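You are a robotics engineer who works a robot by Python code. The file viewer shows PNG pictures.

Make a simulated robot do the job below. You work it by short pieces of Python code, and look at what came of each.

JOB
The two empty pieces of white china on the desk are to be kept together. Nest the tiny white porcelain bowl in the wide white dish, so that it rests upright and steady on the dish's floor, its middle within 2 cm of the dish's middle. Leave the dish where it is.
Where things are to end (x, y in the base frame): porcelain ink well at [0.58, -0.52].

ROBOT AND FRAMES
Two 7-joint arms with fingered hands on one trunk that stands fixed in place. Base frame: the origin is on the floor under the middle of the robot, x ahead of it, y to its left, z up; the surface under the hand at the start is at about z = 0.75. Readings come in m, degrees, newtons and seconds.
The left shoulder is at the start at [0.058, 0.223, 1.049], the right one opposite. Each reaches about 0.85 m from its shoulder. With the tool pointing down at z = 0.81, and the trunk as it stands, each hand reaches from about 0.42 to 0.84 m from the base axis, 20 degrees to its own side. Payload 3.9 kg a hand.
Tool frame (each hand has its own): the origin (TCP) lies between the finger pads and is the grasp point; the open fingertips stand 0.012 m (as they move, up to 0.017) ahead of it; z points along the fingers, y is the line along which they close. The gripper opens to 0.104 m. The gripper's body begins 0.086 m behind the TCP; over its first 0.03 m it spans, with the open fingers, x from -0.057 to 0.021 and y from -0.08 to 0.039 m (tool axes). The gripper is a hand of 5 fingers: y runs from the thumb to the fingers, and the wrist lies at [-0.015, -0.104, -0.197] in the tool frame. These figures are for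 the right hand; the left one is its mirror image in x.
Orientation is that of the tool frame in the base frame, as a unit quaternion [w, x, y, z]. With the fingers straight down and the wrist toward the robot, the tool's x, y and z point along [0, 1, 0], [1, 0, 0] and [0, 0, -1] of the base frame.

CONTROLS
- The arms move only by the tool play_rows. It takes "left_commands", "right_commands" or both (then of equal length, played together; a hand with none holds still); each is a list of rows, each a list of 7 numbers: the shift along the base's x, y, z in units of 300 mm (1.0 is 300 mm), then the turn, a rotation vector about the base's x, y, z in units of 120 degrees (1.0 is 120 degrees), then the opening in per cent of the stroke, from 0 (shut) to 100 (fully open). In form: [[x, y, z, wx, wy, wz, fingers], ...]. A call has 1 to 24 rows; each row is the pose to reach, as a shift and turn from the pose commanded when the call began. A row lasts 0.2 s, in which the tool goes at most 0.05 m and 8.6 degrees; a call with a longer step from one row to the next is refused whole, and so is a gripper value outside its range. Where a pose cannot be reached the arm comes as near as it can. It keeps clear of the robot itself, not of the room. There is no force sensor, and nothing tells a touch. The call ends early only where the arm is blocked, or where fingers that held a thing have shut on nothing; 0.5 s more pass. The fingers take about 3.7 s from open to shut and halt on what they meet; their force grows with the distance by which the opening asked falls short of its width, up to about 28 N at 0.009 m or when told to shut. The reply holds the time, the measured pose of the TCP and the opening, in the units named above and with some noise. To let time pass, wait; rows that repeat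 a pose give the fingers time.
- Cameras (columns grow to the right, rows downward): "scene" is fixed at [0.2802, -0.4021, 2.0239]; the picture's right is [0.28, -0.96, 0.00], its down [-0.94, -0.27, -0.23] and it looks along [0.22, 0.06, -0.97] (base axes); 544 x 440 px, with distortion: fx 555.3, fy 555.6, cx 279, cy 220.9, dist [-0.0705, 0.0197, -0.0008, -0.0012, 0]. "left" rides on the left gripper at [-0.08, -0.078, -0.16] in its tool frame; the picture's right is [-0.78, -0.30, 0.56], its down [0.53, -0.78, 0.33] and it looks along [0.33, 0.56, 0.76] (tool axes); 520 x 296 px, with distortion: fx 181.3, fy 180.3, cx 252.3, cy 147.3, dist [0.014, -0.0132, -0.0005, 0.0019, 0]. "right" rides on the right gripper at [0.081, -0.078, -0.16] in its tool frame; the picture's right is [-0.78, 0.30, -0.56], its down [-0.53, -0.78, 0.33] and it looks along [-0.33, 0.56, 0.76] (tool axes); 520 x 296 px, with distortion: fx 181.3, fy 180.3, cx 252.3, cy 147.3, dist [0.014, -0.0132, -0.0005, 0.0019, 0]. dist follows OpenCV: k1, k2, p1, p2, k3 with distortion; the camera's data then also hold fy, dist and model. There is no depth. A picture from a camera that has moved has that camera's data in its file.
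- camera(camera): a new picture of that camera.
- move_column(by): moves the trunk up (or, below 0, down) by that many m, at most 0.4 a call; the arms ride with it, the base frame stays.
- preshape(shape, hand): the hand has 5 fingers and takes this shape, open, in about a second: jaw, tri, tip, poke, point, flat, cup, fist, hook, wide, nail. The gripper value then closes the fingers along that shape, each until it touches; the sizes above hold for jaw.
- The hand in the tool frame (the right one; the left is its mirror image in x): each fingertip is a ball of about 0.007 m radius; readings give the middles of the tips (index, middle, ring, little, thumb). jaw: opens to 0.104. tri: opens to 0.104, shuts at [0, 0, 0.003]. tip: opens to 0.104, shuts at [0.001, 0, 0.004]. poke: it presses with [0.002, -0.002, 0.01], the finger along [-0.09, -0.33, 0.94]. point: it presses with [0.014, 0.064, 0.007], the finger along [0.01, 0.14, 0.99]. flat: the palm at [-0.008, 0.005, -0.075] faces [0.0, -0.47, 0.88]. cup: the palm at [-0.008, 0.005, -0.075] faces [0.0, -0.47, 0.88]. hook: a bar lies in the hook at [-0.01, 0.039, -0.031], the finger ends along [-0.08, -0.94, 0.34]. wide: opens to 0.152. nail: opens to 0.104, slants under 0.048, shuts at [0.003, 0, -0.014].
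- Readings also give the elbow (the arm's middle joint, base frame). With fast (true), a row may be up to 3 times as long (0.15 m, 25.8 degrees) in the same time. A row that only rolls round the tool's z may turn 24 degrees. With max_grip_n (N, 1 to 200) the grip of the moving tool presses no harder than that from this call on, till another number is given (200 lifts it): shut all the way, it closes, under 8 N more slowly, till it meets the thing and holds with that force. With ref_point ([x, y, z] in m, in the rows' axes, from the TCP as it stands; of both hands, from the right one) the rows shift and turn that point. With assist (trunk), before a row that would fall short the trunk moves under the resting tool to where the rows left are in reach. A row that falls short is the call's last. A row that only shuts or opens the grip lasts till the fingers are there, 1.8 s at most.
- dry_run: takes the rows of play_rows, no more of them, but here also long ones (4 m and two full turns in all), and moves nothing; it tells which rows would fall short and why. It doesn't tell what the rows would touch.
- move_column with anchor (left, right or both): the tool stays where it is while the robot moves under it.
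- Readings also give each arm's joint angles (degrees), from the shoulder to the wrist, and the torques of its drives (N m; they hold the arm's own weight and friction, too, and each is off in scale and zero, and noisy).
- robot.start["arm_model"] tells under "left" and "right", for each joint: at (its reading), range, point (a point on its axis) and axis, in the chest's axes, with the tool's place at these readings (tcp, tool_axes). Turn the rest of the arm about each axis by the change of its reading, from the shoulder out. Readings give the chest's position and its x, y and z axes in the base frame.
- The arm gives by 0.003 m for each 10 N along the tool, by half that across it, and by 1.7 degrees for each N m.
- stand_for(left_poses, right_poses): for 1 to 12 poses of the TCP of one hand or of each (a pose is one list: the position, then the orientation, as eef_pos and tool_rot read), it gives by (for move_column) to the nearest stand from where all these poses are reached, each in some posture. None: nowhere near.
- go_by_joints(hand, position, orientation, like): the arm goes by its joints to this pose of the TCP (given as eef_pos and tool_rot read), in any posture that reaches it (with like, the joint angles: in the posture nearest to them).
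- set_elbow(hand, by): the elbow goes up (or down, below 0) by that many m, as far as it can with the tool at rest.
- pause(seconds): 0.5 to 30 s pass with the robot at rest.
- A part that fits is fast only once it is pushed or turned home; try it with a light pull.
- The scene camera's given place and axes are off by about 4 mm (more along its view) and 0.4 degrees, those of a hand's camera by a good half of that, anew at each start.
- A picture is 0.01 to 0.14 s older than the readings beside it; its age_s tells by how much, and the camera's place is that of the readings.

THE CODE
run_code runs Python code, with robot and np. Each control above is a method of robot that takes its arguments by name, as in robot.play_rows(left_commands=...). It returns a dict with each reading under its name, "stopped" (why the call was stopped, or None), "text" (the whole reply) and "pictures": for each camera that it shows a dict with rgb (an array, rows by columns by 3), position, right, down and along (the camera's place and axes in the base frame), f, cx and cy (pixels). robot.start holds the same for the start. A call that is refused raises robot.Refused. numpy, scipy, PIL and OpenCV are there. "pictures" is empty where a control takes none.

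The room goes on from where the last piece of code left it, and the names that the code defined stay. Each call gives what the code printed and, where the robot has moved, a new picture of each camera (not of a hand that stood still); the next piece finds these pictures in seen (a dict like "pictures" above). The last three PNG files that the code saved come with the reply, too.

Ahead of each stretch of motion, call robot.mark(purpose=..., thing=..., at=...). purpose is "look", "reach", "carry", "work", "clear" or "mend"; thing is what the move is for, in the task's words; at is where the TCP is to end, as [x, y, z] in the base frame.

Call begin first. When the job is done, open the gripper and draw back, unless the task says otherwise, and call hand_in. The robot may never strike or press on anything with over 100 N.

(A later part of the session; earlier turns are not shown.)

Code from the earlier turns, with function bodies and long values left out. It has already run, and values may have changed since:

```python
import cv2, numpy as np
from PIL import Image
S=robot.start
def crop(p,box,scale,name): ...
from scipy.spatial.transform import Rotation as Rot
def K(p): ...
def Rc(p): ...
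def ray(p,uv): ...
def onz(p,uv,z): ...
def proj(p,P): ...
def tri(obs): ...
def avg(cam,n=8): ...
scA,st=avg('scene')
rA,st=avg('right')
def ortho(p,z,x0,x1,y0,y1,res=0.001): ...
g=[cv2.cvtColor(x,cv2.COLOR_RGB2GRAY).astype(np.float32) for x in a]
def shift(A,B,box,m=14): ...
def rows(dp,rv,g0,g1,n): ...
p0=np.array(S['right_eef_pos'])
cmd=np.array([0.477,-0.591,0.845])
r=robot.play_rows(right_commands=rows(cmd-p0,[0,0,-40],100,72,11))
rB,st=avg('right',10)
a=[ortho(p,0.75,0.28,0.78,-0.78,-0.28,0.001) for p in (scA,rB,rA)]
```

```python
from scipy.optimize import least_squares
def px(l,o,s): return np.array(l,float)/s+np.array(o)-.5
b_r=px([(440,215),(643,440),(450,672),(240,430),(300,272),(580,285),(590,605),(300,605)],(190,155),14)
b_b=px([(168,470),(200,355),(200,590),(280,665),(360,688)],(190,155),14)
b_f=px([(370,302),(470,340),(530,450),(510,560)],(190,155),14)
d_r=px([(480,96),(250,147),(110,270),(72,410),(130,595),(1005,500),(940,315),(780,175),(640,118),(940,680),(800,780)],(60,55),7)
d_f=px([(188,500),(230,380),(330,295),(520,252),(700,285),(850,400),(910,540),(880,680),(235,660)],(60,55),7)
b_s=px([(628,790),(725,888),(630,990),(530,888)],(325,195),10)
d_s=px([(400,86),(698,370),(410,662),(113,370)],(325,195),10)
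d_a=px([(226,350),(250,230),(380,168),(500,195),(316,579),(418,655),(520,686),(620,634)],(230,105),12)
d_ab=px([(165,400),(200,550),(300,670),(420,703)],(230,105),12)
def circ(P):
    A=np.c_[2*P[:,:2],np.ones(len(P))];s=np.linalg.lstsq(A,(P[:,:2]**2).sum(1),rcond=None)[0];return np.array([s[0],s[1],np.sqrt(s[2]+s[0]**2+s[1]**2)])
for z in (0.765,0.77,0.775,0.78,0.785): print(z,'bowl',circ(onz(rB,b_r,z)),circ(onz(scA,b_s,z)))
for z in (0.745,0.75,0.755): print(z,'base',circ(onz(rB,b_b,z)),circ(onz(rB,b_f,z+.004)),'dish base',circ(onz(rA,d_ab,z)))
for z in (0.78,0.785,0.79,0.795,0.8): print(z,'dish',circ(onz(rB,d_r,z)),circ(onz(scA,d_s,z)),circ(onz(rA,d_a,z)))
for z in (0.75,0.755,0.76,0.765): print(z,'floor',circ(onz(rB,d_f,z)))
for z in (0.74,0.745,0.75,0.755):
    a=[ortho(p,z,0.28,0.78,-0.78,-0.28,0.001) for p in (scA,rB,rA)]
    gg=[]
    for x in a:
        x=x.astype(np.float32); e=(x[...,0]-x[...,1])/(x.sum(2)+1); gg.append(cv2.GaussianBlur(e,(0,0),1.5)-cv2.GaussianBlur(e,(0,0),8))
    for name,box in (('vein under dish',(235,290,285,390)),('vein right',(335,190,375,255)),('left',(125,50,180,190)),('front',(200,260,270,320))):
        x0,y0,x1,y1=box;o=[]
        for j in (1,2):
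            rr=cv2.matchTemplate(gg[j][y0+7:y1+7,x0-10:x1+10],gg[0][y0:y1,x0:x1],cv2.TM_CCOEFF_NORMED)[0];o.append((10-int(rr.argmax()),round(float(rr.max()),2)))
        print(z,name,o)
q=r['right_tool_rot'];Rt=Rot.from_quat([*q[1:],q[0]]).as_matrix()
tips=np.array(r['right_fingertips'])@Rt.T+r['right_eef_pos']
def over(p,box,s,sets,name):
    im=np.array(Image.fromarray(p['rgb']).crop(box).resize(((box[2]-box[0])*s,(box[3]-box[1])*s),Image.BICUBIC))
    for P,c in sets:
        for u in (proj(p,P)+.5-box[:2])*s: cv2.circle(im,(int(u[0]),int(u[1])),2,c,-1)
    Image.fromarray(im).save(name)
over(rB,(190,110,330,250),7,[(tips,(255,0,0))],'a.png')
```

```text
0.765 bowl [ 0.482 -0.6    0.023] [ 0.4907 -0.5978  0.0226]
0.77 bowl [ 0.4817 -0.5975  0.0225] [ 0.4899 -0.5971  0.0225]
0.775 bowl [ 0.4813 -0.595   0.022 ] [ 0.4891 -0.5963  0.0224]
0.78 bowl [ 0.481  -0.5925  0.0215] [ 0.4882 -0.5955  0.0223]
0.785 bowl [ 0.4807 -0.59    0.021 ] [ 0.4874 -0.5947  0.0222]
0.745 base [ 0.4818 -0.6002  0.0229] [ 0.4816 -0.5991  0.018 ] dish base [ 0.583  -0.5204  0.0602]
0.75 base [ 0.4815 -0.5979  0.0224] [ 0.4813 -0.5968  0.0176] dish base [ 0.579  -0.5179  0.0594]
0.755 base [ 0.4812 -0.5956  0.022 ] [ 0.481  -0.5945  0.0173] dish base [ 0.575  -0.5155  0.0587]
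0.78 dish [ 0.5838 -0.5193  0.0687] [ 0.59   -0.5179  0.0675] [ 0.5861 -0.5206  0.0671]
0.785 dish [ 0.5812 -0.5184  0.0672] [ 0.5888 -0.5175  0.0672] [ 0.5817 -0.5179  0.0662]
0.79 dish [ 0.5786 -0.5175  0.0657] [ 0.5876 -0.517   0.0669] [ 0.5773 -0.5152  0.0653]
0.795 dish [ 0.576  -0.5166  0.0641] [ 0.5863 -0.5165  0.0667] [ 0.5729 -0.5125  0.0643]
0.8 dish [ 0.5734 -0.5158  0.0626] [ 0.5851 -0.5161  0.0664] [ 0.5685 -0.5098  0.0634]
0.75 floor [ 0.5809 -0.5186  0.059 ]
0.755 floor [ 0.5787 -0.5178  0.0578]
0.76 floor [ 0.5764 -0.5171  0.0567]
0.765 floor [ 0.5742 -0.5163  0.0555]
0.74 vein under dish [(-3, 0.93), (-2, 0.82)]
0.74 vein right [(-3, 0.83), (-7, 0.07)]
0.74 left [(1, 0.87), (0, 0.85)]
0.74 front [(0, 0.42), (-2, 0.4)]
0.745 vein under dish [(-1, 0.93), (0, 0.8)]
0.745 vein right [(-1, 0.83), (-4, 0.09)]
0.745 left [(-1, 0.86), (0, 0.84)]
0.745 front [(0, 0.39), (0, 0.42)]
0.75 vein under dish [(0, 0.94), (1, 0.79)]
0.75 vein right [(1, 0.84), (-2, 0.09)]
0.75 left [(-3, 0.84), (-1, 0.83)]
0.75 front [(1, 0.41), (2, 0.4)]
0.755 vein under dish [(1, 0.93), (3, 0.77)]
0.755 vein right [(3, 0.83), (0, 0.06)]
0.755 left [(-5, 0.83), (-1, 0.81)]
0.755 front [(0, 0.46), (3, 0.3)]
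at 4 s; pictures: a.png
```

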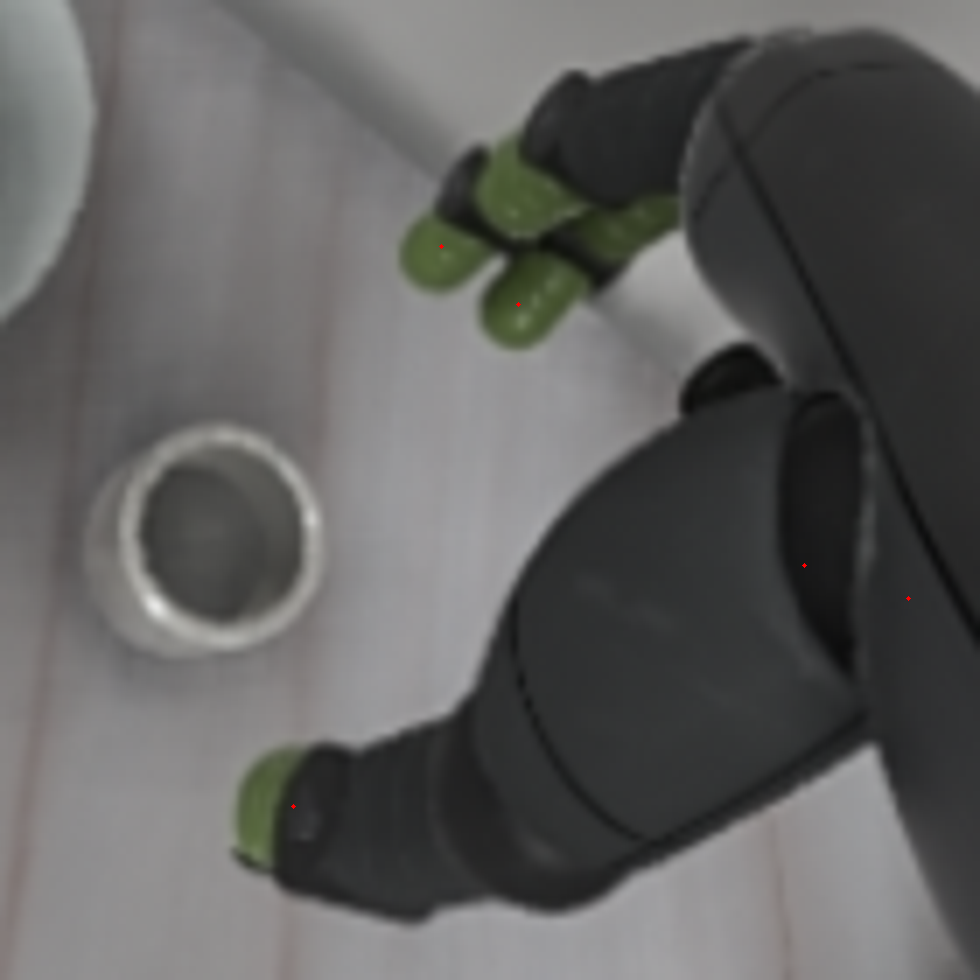

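```python
def show(r):
    print(r['stopped'],{k:r[k] for k in ('clock','right_eef_pos','right_tool_rot','right_grip_width','right_fingertips','right_joint torques','chest position')})
new=np.array([0.483,-0.599,0.7645])
r=robot.play_rows(right_commands=rows(new-cmd,[0,0,0],72,60,7)); cmd=new; show(r)
rC,_=avg('right',6); crop(rC,(200,110,330,240),7,'a.png')
```

```text
None {'clock': 6.1, 'right_eef_pos': [0.4806, -0.5983, 0.7669], 'right_tool_rot': [0.0, 0.906, 0.423, 0.0], 'right_grip_width': 0.0641, 'right_fingertips': [[0.008, 0.0392, 0.0037], [-0.0092, 0.0387, 0.0038], [-0.0251, -0.0078, -0.0553], [-0.0357, -0.0079, -0.0619], [-0.0002, -0.0385, 0.0033]], 'right_joint torques': [7.6, 11.34, 7.97, -0.83, -0.7, 0.19, 0.05], 'chest position': [0.021, -0.0032, 1.0532]}
at 6 s; pictures: scene, right, a.png
```

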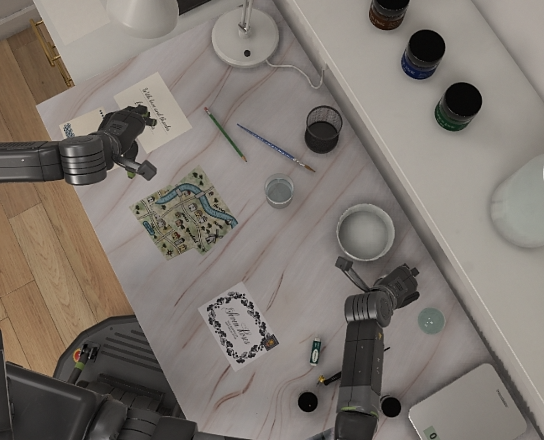

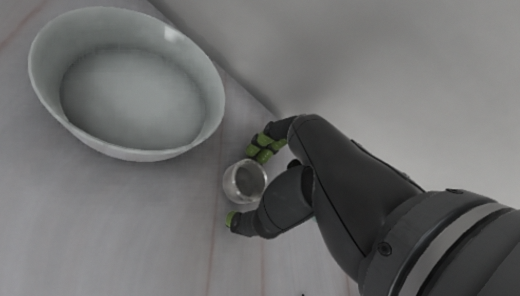

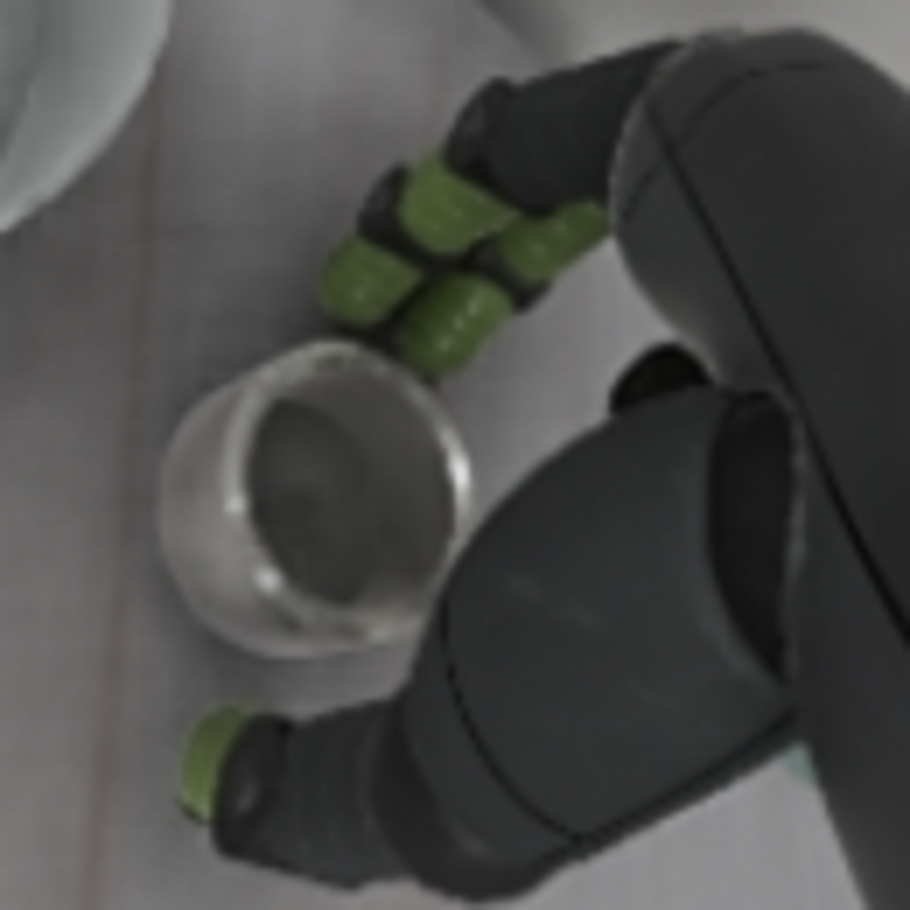

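```python
c_r=px([(330,340),(250,372),(222,460),(250,580),(330,635),(400,634),(470,490),(425,385)],(200,110),7)
c_b=px([(160,500),(175,435),(180,590),(230,642),(290,658)],(200,110),7)
for z in (0.762,0.765,0.768,0.771,0.774): print(z,circ(onz(rC,c_r,z)),circ(onz(rB,b_r,z)))
for z in (0.744,0.747,0.75,0.753): print(z,circ(onz(rC,c_b,z)),circ(onz(rB,b_b,z)))
print(rC['position'])
def ring(x,y,z,rad,n=60):
    t=np.linspace(0,2*np.pi,n,endpoint=False);return np.c_[x+rad*np.cos(t),y+rad*np.sin(t),np.full(n,z)]
over(rC,(15,0,295,240),5,[(ring(.4817,-.598,.769,.0225),(255,0,0)),(ring(.4817,-.598,.75,.0225),(0,0,255)),(ring(.5807,-.5182,.786,.067),(255,0,0)),(ring(.580,-.5183,.752,.0585),(0,255,0)),(ring(.580,-.5183,.749,.06),(0,0,255))],'a.png')
```

```text
0.762 [ 0.4833 -0.6022  0.0235] [ 0.4822 -0.6015  0.0232]
0.765 [ 0.4831 -0.6     0.0231] [ 0.482 -0.6    0.023]
0.768 [ 0.4829 -0.5979  0.0227] [ 0.4818 -0.5985  0.0227]
0.771 [ 0.4827 -0.5958  0.0222] [ 0.4816 -0.597   0.0224]
0.774 [ 0.4825 -0.5937  0.0218] [ 0.4814 -0.5955  0.0221]
0.744 [ 0.4823 -0.6004  0.0231] [ 0.4819 -0.6007  0.0229]
0.747 [ 0.4821 -0.5985  0.0227] [ 0.4817 -0.5993  0.0227]
0.75 [ 0.4819 -0.5966  0.0223] [ 0.4815 -0.5979  0.0224]
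0.753 [ 0.4818 -0.5947  0.0219] [ 0.4813 -0.5965  0.0222]
[ 0.4729 -0.4863  0.9252]
at 6 s; pictures: a.png
```

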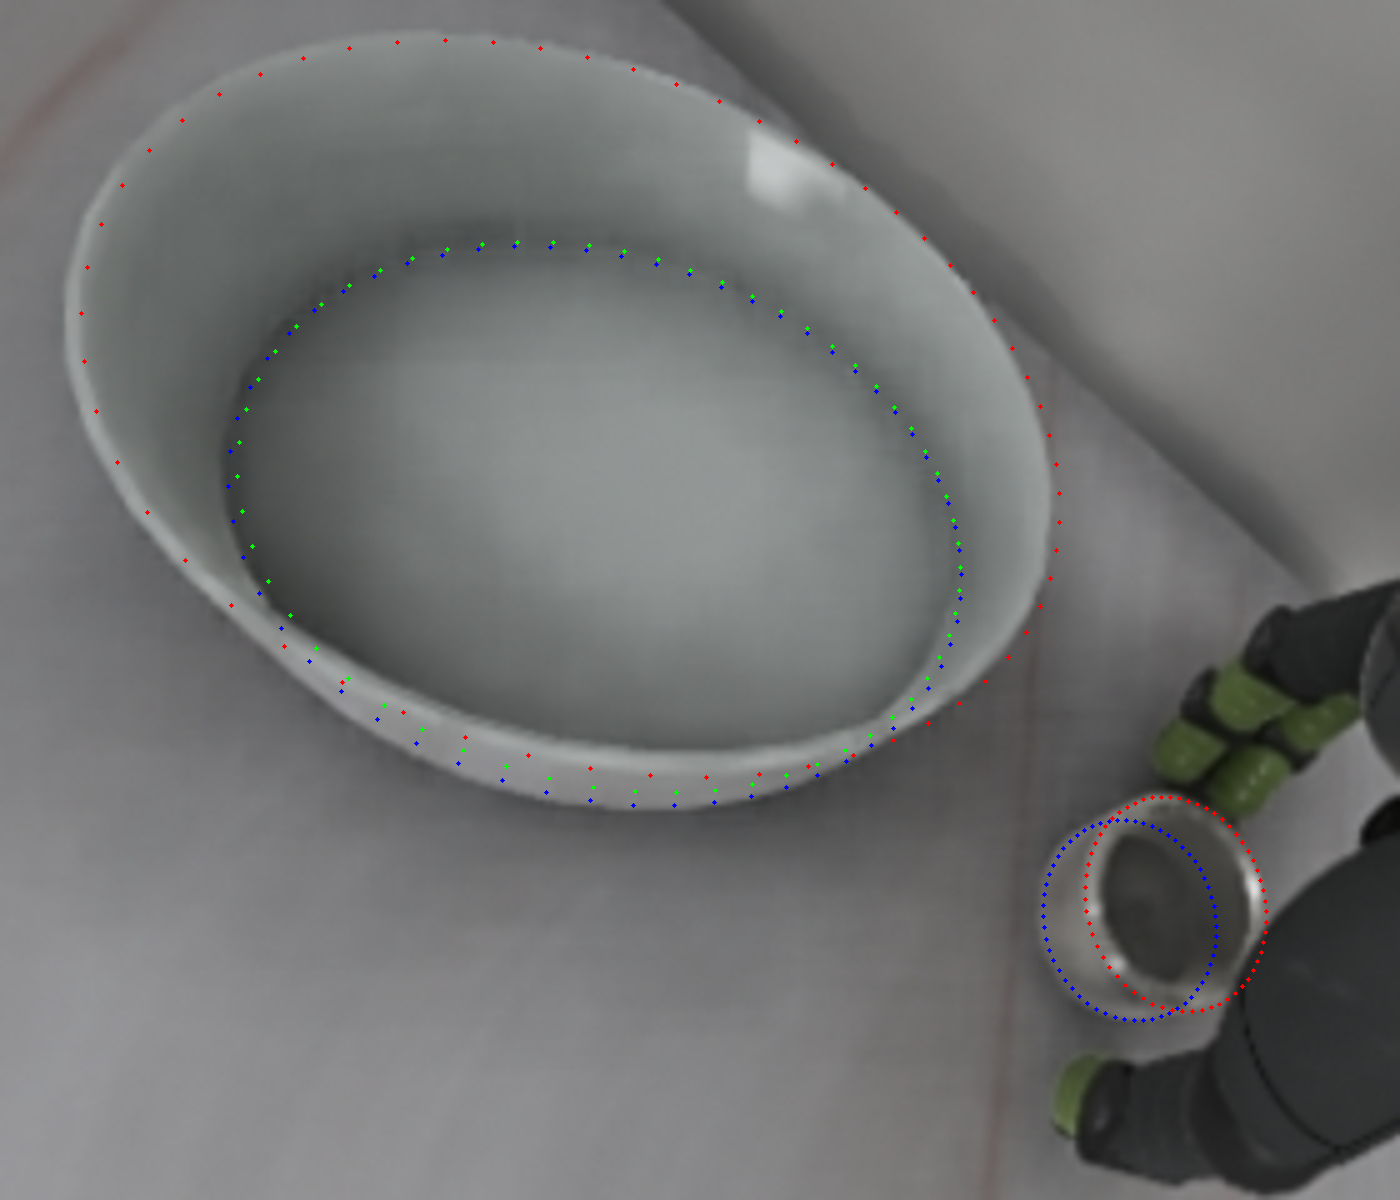

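```python
d=np.array([0.0015,-0.0005,-0.003])
R=[[*(d*k/0.3),0,0,0,g_] for k,g_ in ((0.7,56),(1,52),(1,0))]
r=robot.play_rows(right_commands=R,max_grip_n=8); cmd=cmd+d; show(r); rg=r
rD,_=avg('right',6); crop(rD,(200,110,330,240),7,'a.png'); print(rD['position'])
```

```text
None {'clock': 8.4, 'right_eef_pos': [0.483, -0.5987, 0.7629], 'right_tool_rot': [0.0, 0.906, 0.423, 0.0], 'right_grip_width': 0.0347, 'right_fingertips': [[0.0092, 0.0257, 0.0042], [-0.0093, 0.0251, 0.0033], [-0.0251, -0.0063, -0.06], [-0.0353, -0.0075, -0.066], [-0.0004, -0.0261, 0.0025]], 'right_joint torques': [8.12, 11.19, 7.8, -0.74, -0.56, 0.16, 0.03], 'chest position': [0.021, -0.0032, 1.0532]}
[ 0.475  -0.4881  0.9227]
at 8 s; pictures: scene, right, a.png
```

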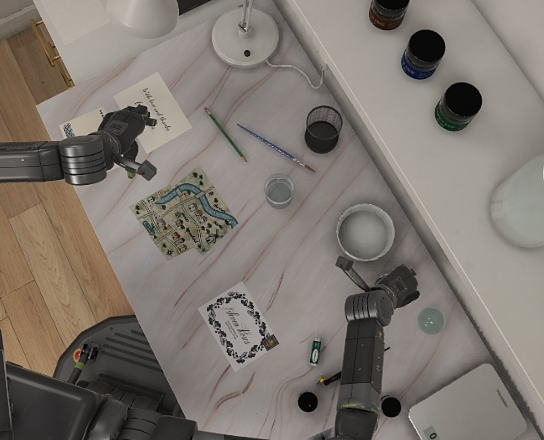

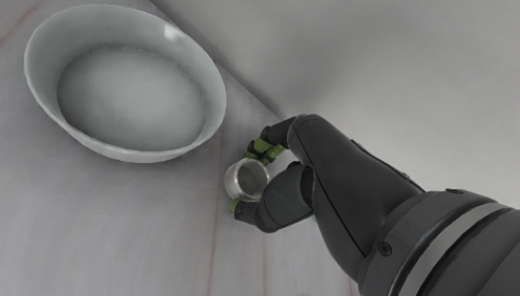

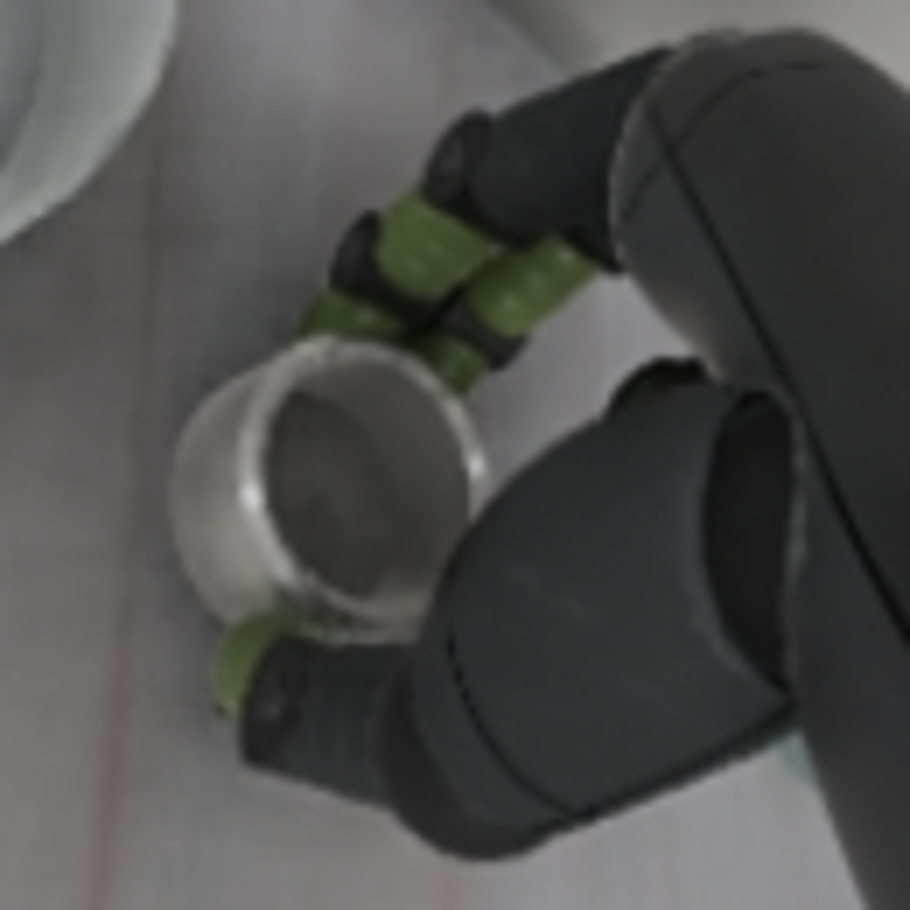

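```python
robot.mark(purpose="carry",thing="tiny white porcelain bowl",at=[0.581,-0.518,0.767])
D=np.array([0.581-0.483,-0.518+0.5987,0.032])
n=14;t=np.arange(1,n+1)/n;s=(1-np.cos(np.pi*t))/2*0.7+0.3*t
P1=np.array([0,0,0.10]);P2=np.array([D[0],D[1],0.085])
path=[3*(1-u)**2*u*P1+3*(1-u)*u*u*P2+u**3*D for u in s]
print(np.array(path))
r=robot.play_rows(right_commands=[[*(p/0.3),0,0,0,0] for p in path]); cmd=cmd+D; show(r)
rE,_=avg('right',6); crop(rE,(160,90,330,250),6,'a.png'); print(rE['position'])
```

```text
[[0.0003 0.0002 0.0087]
 [0.0017 0.0014 0.0212]
 [0.0053 0.0043 0.0356]
 [0.0119 0.0098 0.0497]
 [0.0218 0.018  0.0616]
 [0.0346 0.0285 0.0698]
 [0.049  0.0403 0.0734]
 [0.0634 0.0522 0.0725]
 [0.0762 0.0627 0.0677]
 [0.0861 0.0709 0.0604]
 [0.0927 0.0764 0.0519]
 [0.0963 0.0793 0.0436]
 [0.0977 0.0805 0.0367]
 [0.098  0.0807 0.032 ]]
None {'clock': 11.8, 'right_eef_pos': [0.5803, -0.517, 0.7946], 'right_tool_rot': [0.0, 0.906, 0.423, 0.0], 'right_grip_width': 0.0347, 'right_fingertips': [[0.0092, 0.0257, 0.0042], [-0.0094, 0.0236, 0.0031], [-0.0244, -0.005, -0.065], [-0.0363, -0.0047, -0.0713], [-0.0004, -0.0261, 0.0025]], 'right_joint torques': [13.02, 6.8, 7.07, -2.1, -0.49, 0.15, -0.08], 'chest position': [0.0219, -0.0015, 1.0532]}
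[ 0.5724 -0.4061  0.9536]
at 12 s; pictures: scene, right, a.png
```

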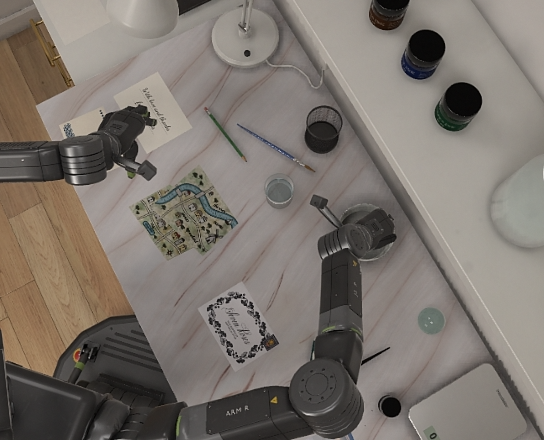

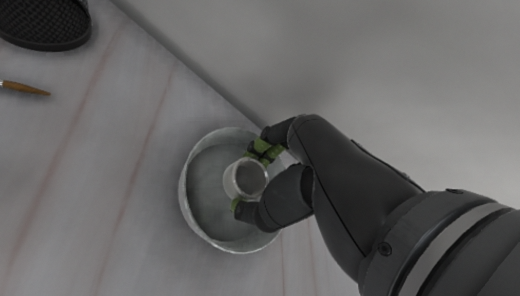

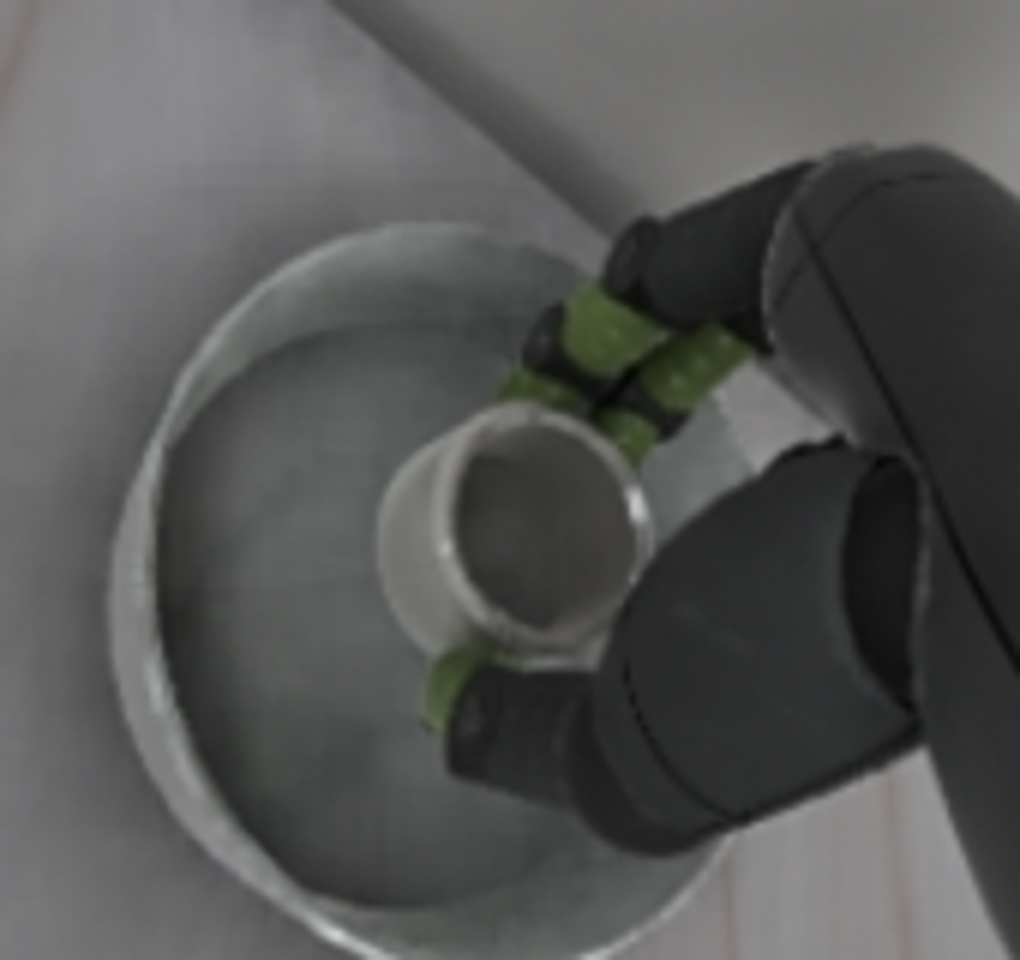

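```python
def enh(p,box,s):
    x=p['rgb'][box[1]:box[3],box[0]:box[2]].astype(float); x=np.clip((x-30)*1.7,0,255).astype(np.uint8)
    return cv2.resize(x,None,fx=s,fy=s,interpolation=cv2.INTER_CUBIC)
Image.fromarray(np.hstack([enh(p,(215,148,280,213),12) for p in (rD,rE)])).save('a.png')
Image.fromarray(enh(rE,(165,115,305,265),7)).save('b.png')
Image.fromarray(enh(rD,(15,0,235,175),6)).save('c.png')
```

```text
at 12 s; pictures: a.png, b.png, c.png
```

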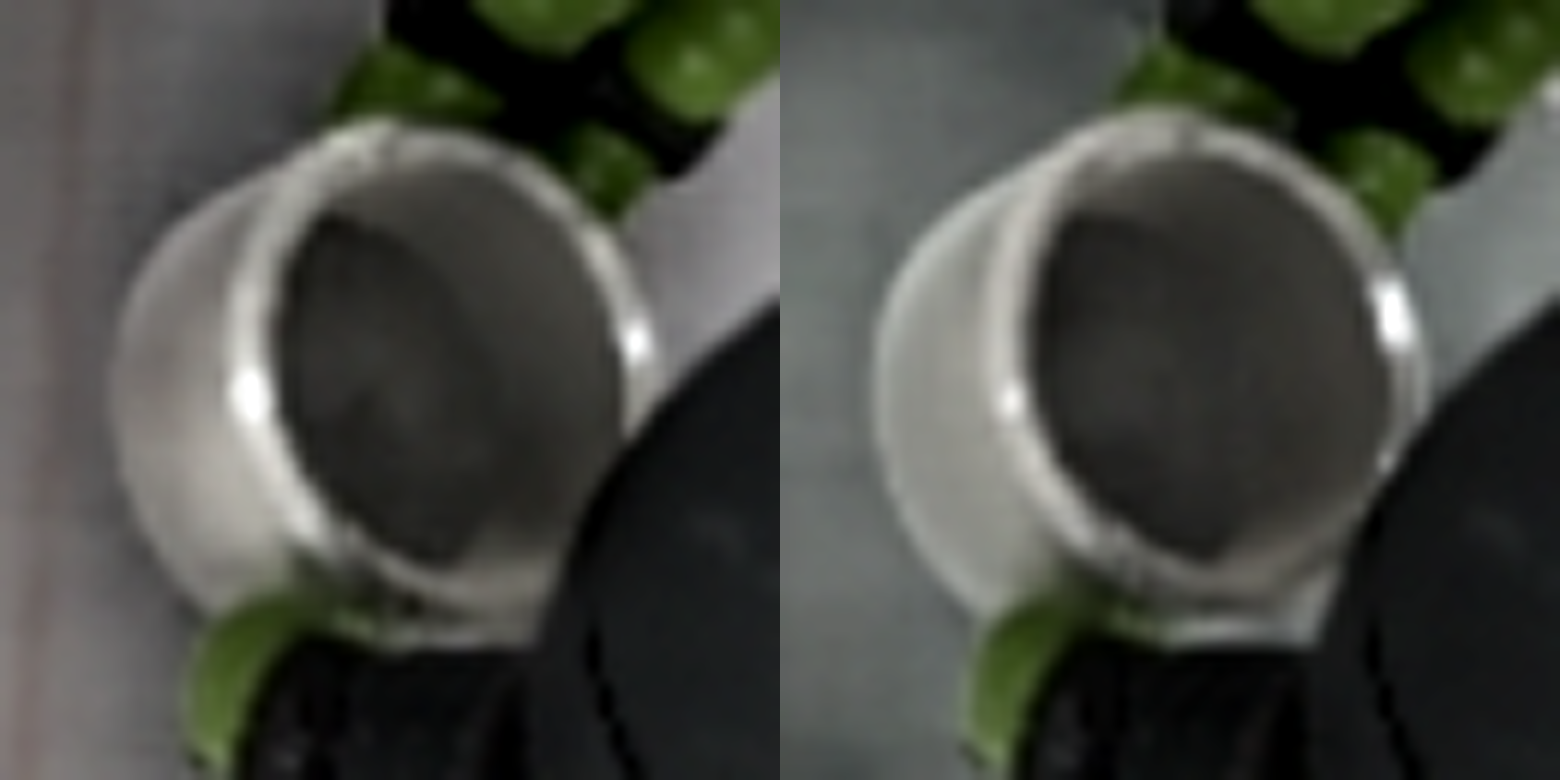

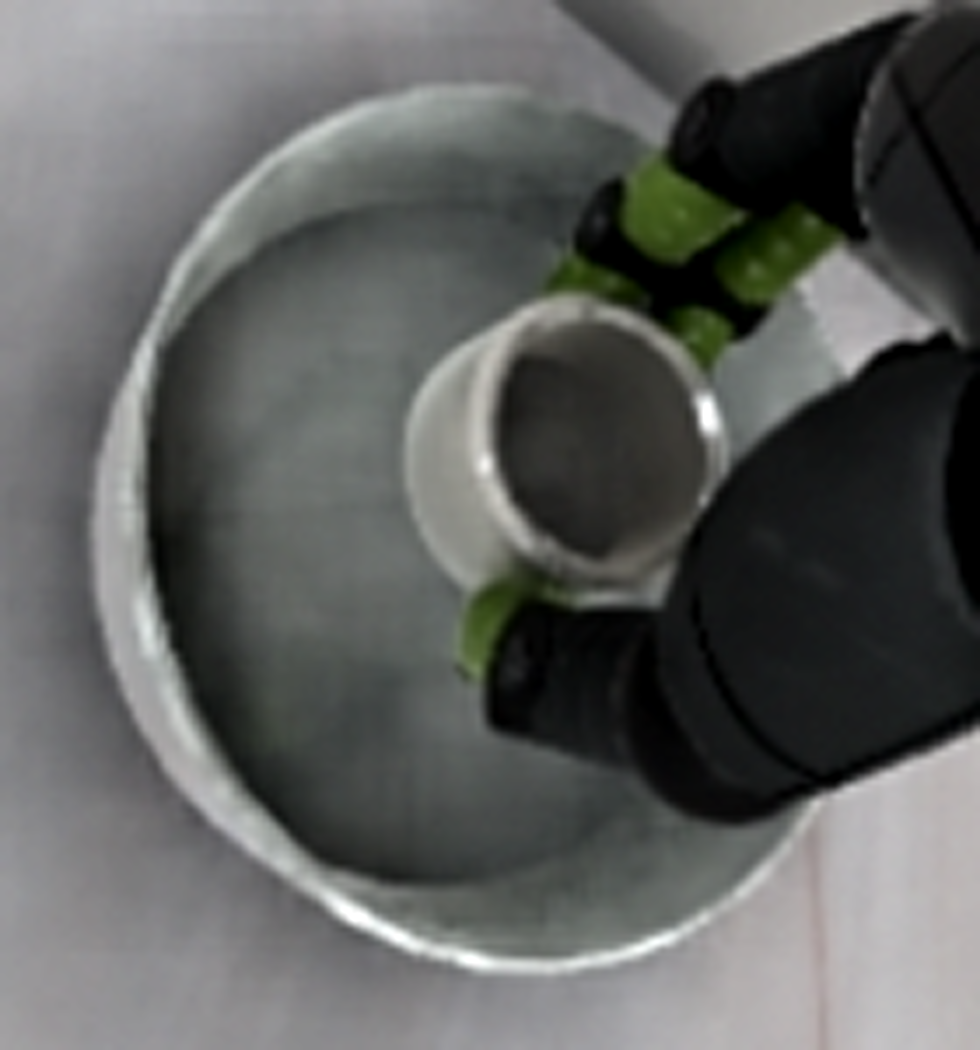

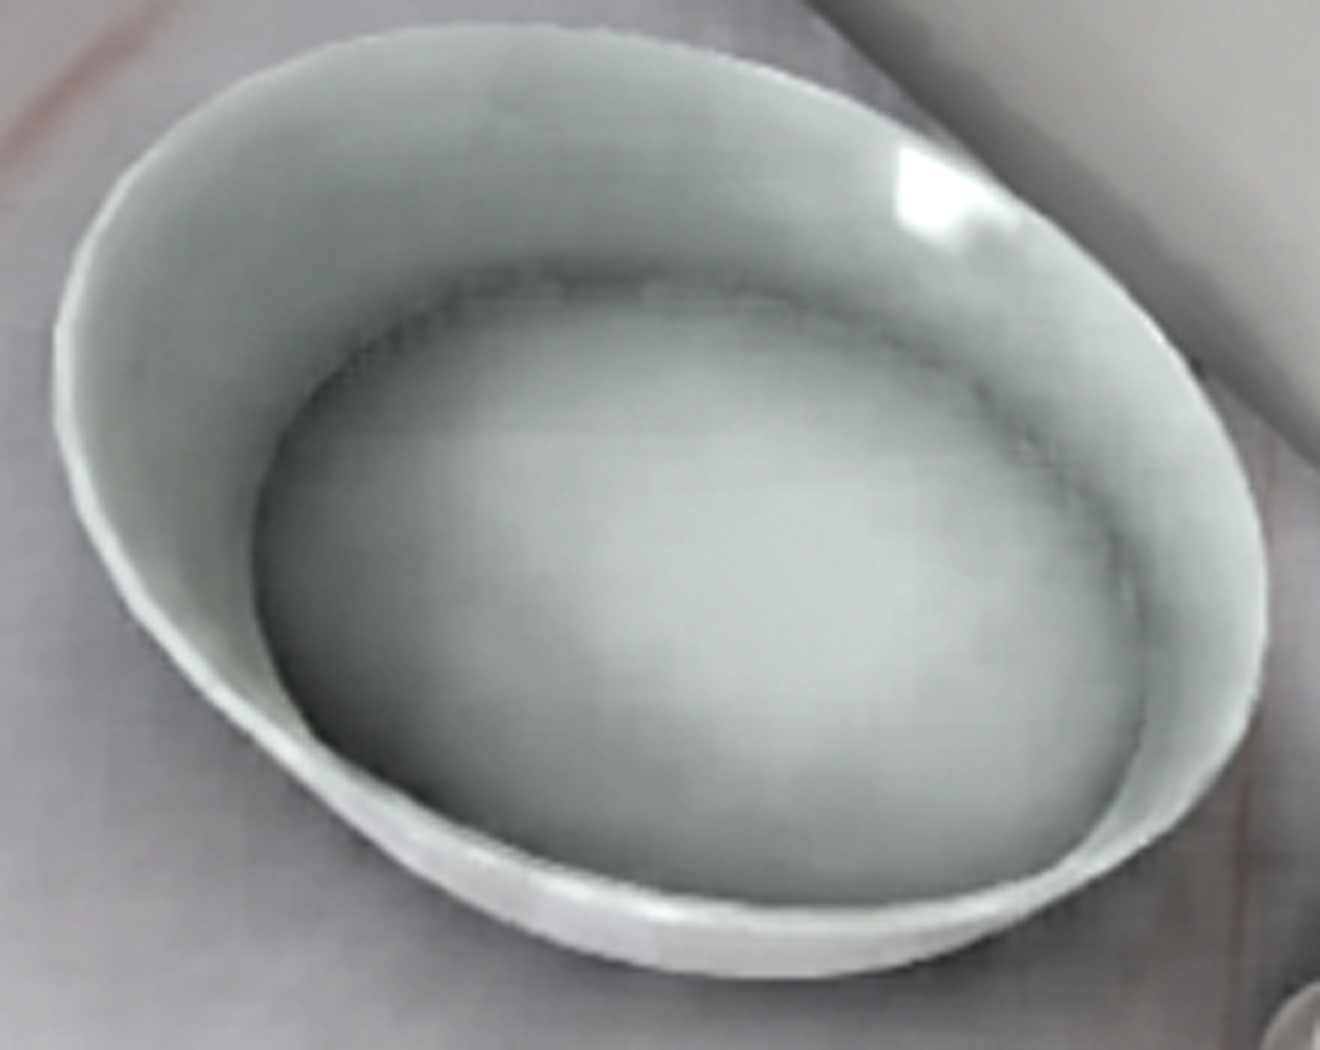

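```python
e_f=px([(180,325),(250,255),(340,210),(440,198),(340,872),(440,886),(550,862)],(165,115),7)
e_r=px([(460,84),(300,135),(190,245),(140,360),(135,620),(330,912),(530,975),(700,925),(815,805),(820,320)],(165,115),7)
e_b=px([(90,540),(105,420),(110,660),(160,765),(220,835)],(165,115),7)
dd_f=px([(252,570),(285,435),(380,335),(500,282),(620,275),(820,305),(980,395),(1110,545),(1145,680),(1110,805),(300,715)],(15,0),6)
dd_r=px([(52,380),(110,190),(270,65),(500,22),(780,68),(1020,200),(1190,365),(1268,600),(1225,770),(130,610)],(15,0),6)
dd_b=px([(400,865),(520,930),(650,970),(780,980),(900,965),(1000,928)],(15,0),6)
for z in (0.748,0.751,0.754,0.757,0.76): print('floor',z,circ(onz(rE,e_f,z)),circ(onz(rD,dd_f,z)))
for z in (0.784,0.787,0.79): print('rim',z,circ(onz(rE,e_r,z)),circ(onz(rD,dd_r,z)))
for z in (0.745,0.748,0.751): print('base',z,circ(onz(rE,e_b,z)),circ(onz(rD,dd_b,z)))
```

```text
floor 0.748 [ 0.5802 -0.5212  0.0604] [ 0.5851 -0.5189  0.0602]
floor 0.751 [ 0.5801 -0.5195  0.0595] [ 0.5833 -0.5183  0.0592]
floor 0.754 [ 0.58   -0.5178  0.0587] [ 0.5814 -0.5178  0.0582]
floor 0.757 [ 0.5799 -0.5162  0.0578] [ 0.5795 -0.5173  0.0571]
floor 0.76 [ 0.5798 -0.5145  0.0569] [ 0.5776 -0.5167  0.0561]
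rim 0.784 [ 0.58   -0.5195  0.0679] [ 0.5847 -0.5188  0.0689]
rim 0.787 [ 0.5799 -0.5175  0.0667] [ 0.5823 -0.5181  0.0674]
rim 0.79 [ 0.5797 -0.5155  0.0655] [ 0.5799 -0.5175  0.0659]
base 0.745 [ 0.5803 -0.5242  0.067 ] [ 0.584  -0.5183  0.063 ]
base 0.748 [ 0.5802 -0.5225  0.0661] [ 0.5822 -0.5177  0.062 ]
base 0.751 [ 0.5801 -0.5208  0.0651] [ 0.5803 -0.5172  0.0609]
at 12 s; pictures: none, as the robot has not moved
```

```python
d=np.array([-0.0003,0,-0.0268])
r=robot.play_rows(right_commands=rows(d,[0,0,0],0,0,6)); cmd=cmd+d; show(r)
rF,_=avg('right',6); print(rF['position'])
Image.fromarray(np.hstack([enh(p,(215,148,280,213),12) for p in (rE,rF)])).save('a.png')
over(rF,(170,90,330,250),6,[(ring(.580,-.5175,.7545,.0225),(0,0,255)),(ring(.580,-.5175,.7875,.0667),(255,0,0)),(ring(.580,-.5175,.7545,.0585),(0,255,0))],'b.png')
```

```text
None {'clock': 13.2, 'right_eef_pos': [0.5797, -0.5197, 0.7691], 'right_tool_rot': [0.0, 0.906, 0.423, 0.0], 'right_grip_width': 0.0352, 'right_fingertips': [[0.0092, 0.0257, 0.0042], [-0.0094, 0.0236, 0.0031], [-0.0244, -0.005, -0.065], [-0.0363, -0.0047, -0.0713], [-0.0004, -0.0261, 0.0025]], 'right_joint torques': [13.08, 5.76, 6.29, -1.85, -0.7, 0.06, 0.04], 'chest position': [0.022, -0.0015, 1.0532]}
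[ 0.5729 -0.4076  0.9284]
at 13 s; pictures: scene, right, a.png, b.png
```

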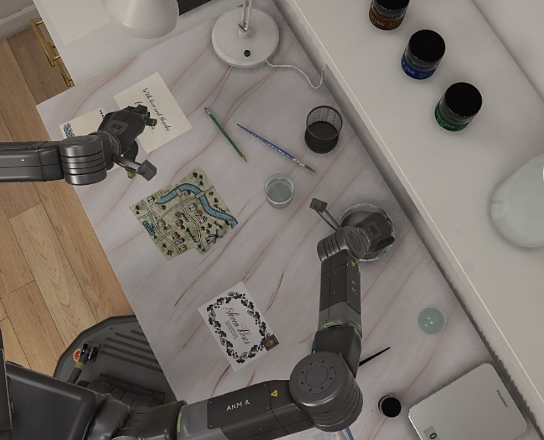

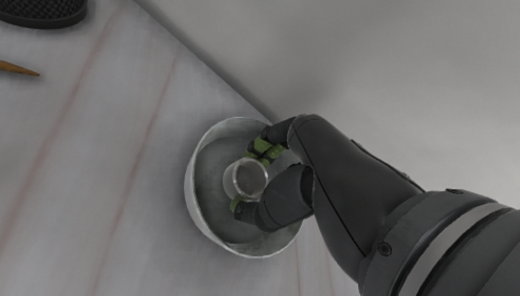

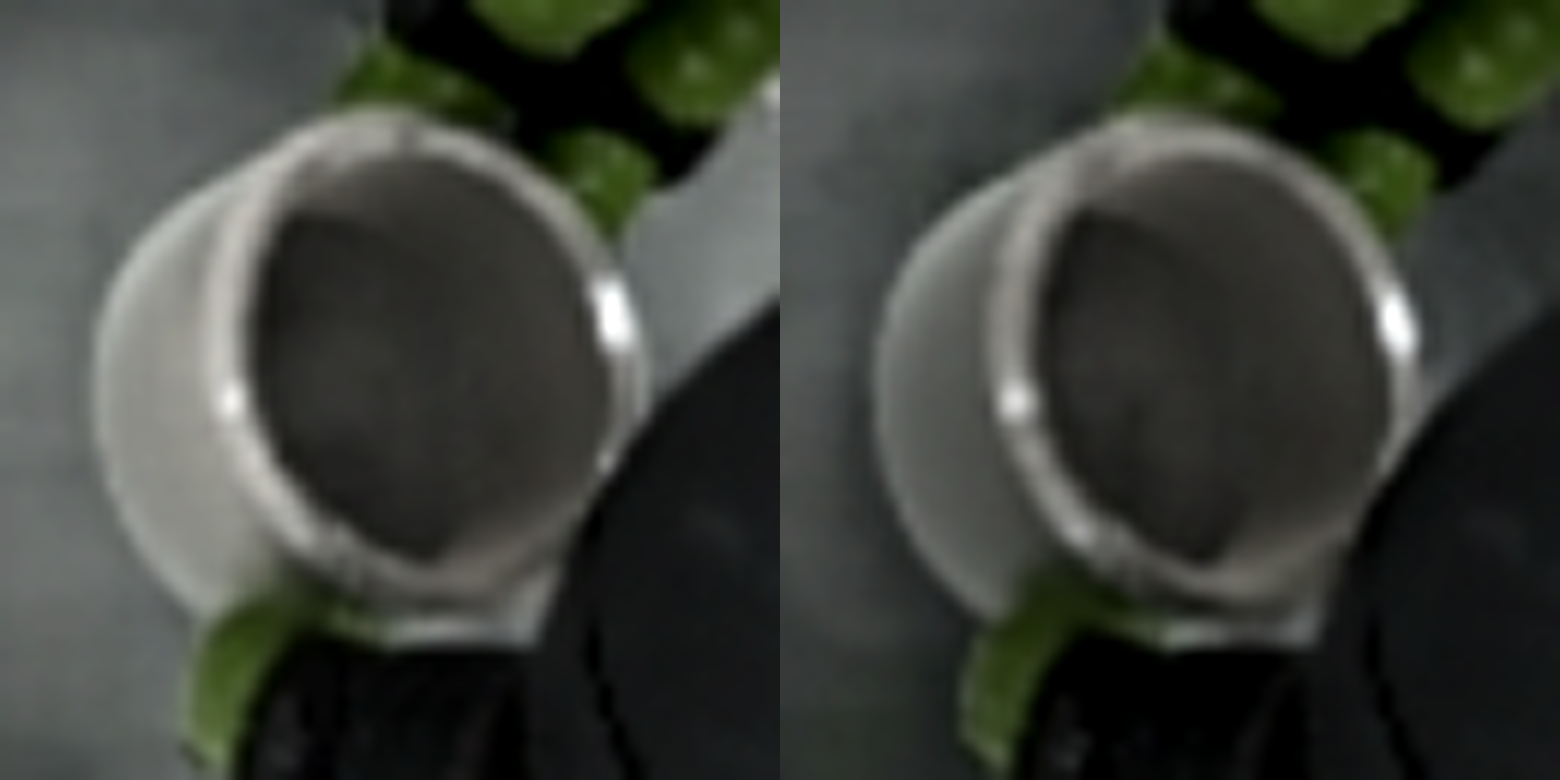

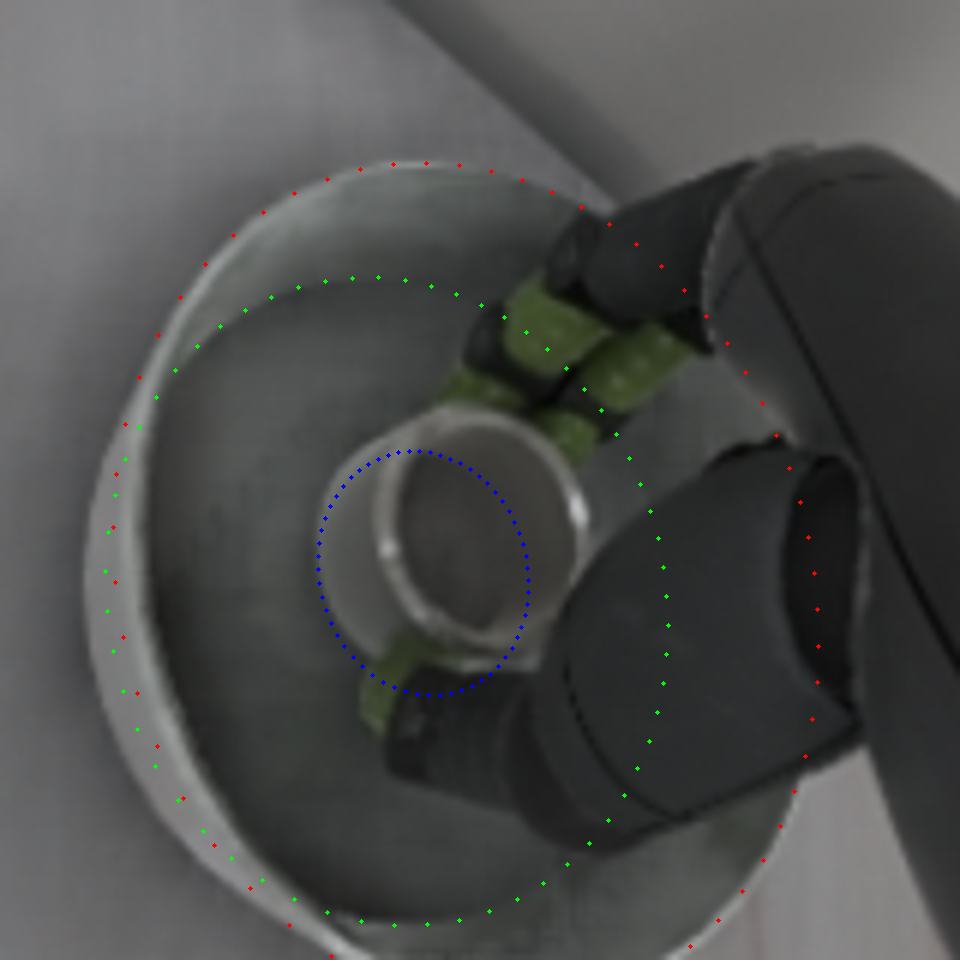

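```python
robot.mark(purpose="clear",thing="tiny white porcelain bowl",at=[0.46,-0.48,0.90])
r=robot.play_rows(right_commands=[[0,0,0,0,0,0,53]]); show(r)
rG,_=avg('right',5); crop(rG,(170,90,330,270),6,'a.png')
```

```text
None {'clock': 15.0, 'right_eef_pos': [0.5797, -0.5195, 0.7693], 'right_tool_rot': [0.0, 0.906, 0.423, 0.0], 'right_grip_width': 0.055, 'right_fingertips': [[0.0092, 0.0354, 0.0033], [-0.0094, 0.0339, 0.0043], [-0.0251, -0.0073, -0.0553], [-0.0357, -0.0068, -0.0628], [-0.0003, -0.0358, 0.003]], 'right_joint torques': [13.46, 5.79, 6.6, -1.66, -0.62, 0.0, -0.03], 'chest position': [0.022, -0.0014, 1.0532]}
at 15 s; pictures: scene, right, a.png
```

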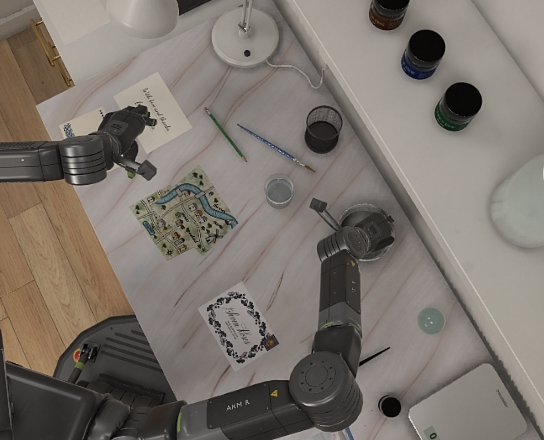

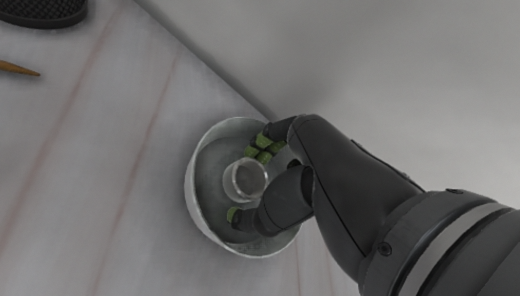

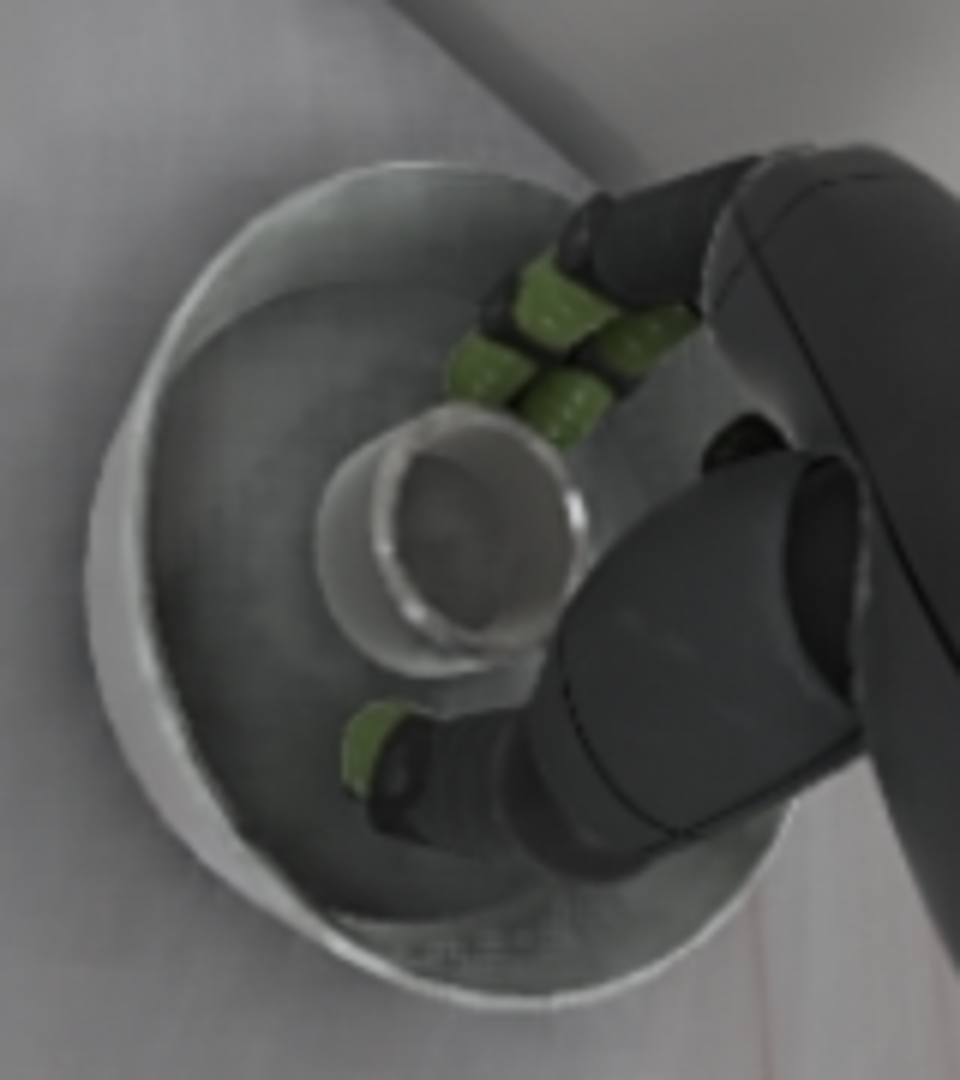

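```python
D=np.array([-0.14,0.02,0.15])
robot.mark(purpose="clear",thing="tiny white porcelain bowl",at=[float(v) for v in cmd+D])
zs=[0.004,0.014,0.028,0.045]
R=[[0,0,z/0.3,0,0,0,53] for z in zs]
P0=np.array([0,0,0.045]);P1=np.array([0,0,0.12])
for u in np.sin(np.arange(1,10)/9*np.pi/2):
    p=(1-u)**2*P0+2*u*(1-u)*P1+u*u*D; R.append([*(p/0.3),0,0,0,float(53+47*u)])
r=robot.play_rows(right_commands=R); show(r)
scH,_=avg('scene',6); rH,_=avg('right',6)
Image.fromarray(np.hstack([cv2.resize(p['rgb'][195:305,325:415],None,fx=8,fy=8,interpolation=cv2.INTER_CUBIC) for p in (scA,scH)])).save('a.png')
crop(rH,(120,60,280,200),7,'b.png')
Image.fromarray(np.clip(np.abs(scH['rgb'].astype(int)-scA['rgb'])*4,0,255).astype(np.uint8)).resize((1088,880)).save('c.png')
```

```text
None {'clock': 18.1, 'right_eef_pos': [0.4388, -0.4978, 0.9184], 'right_tool_rot': [0.0, 0.906, 0.423, 0.001], 'right_grip_width': 0.0974, 'right_fingertips': [[0.0095, 0.0582, 0.0024], [-0.008, 0.0595, 0.0045], [-0.0251, -0.0073, -0.0553], [-0.036, -0.008, -0.0615], [-0.0006, -0.06, 0.0023]], 'right_joint torques': [5.99, 13.32, 7.34, 0.22, -0.67, 0.27, 0.02], 'chest position': [0.0203, -0.0033, 1.0546]}
at 19 s; pictures: scene, right, a.png, b.png, c.png
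```

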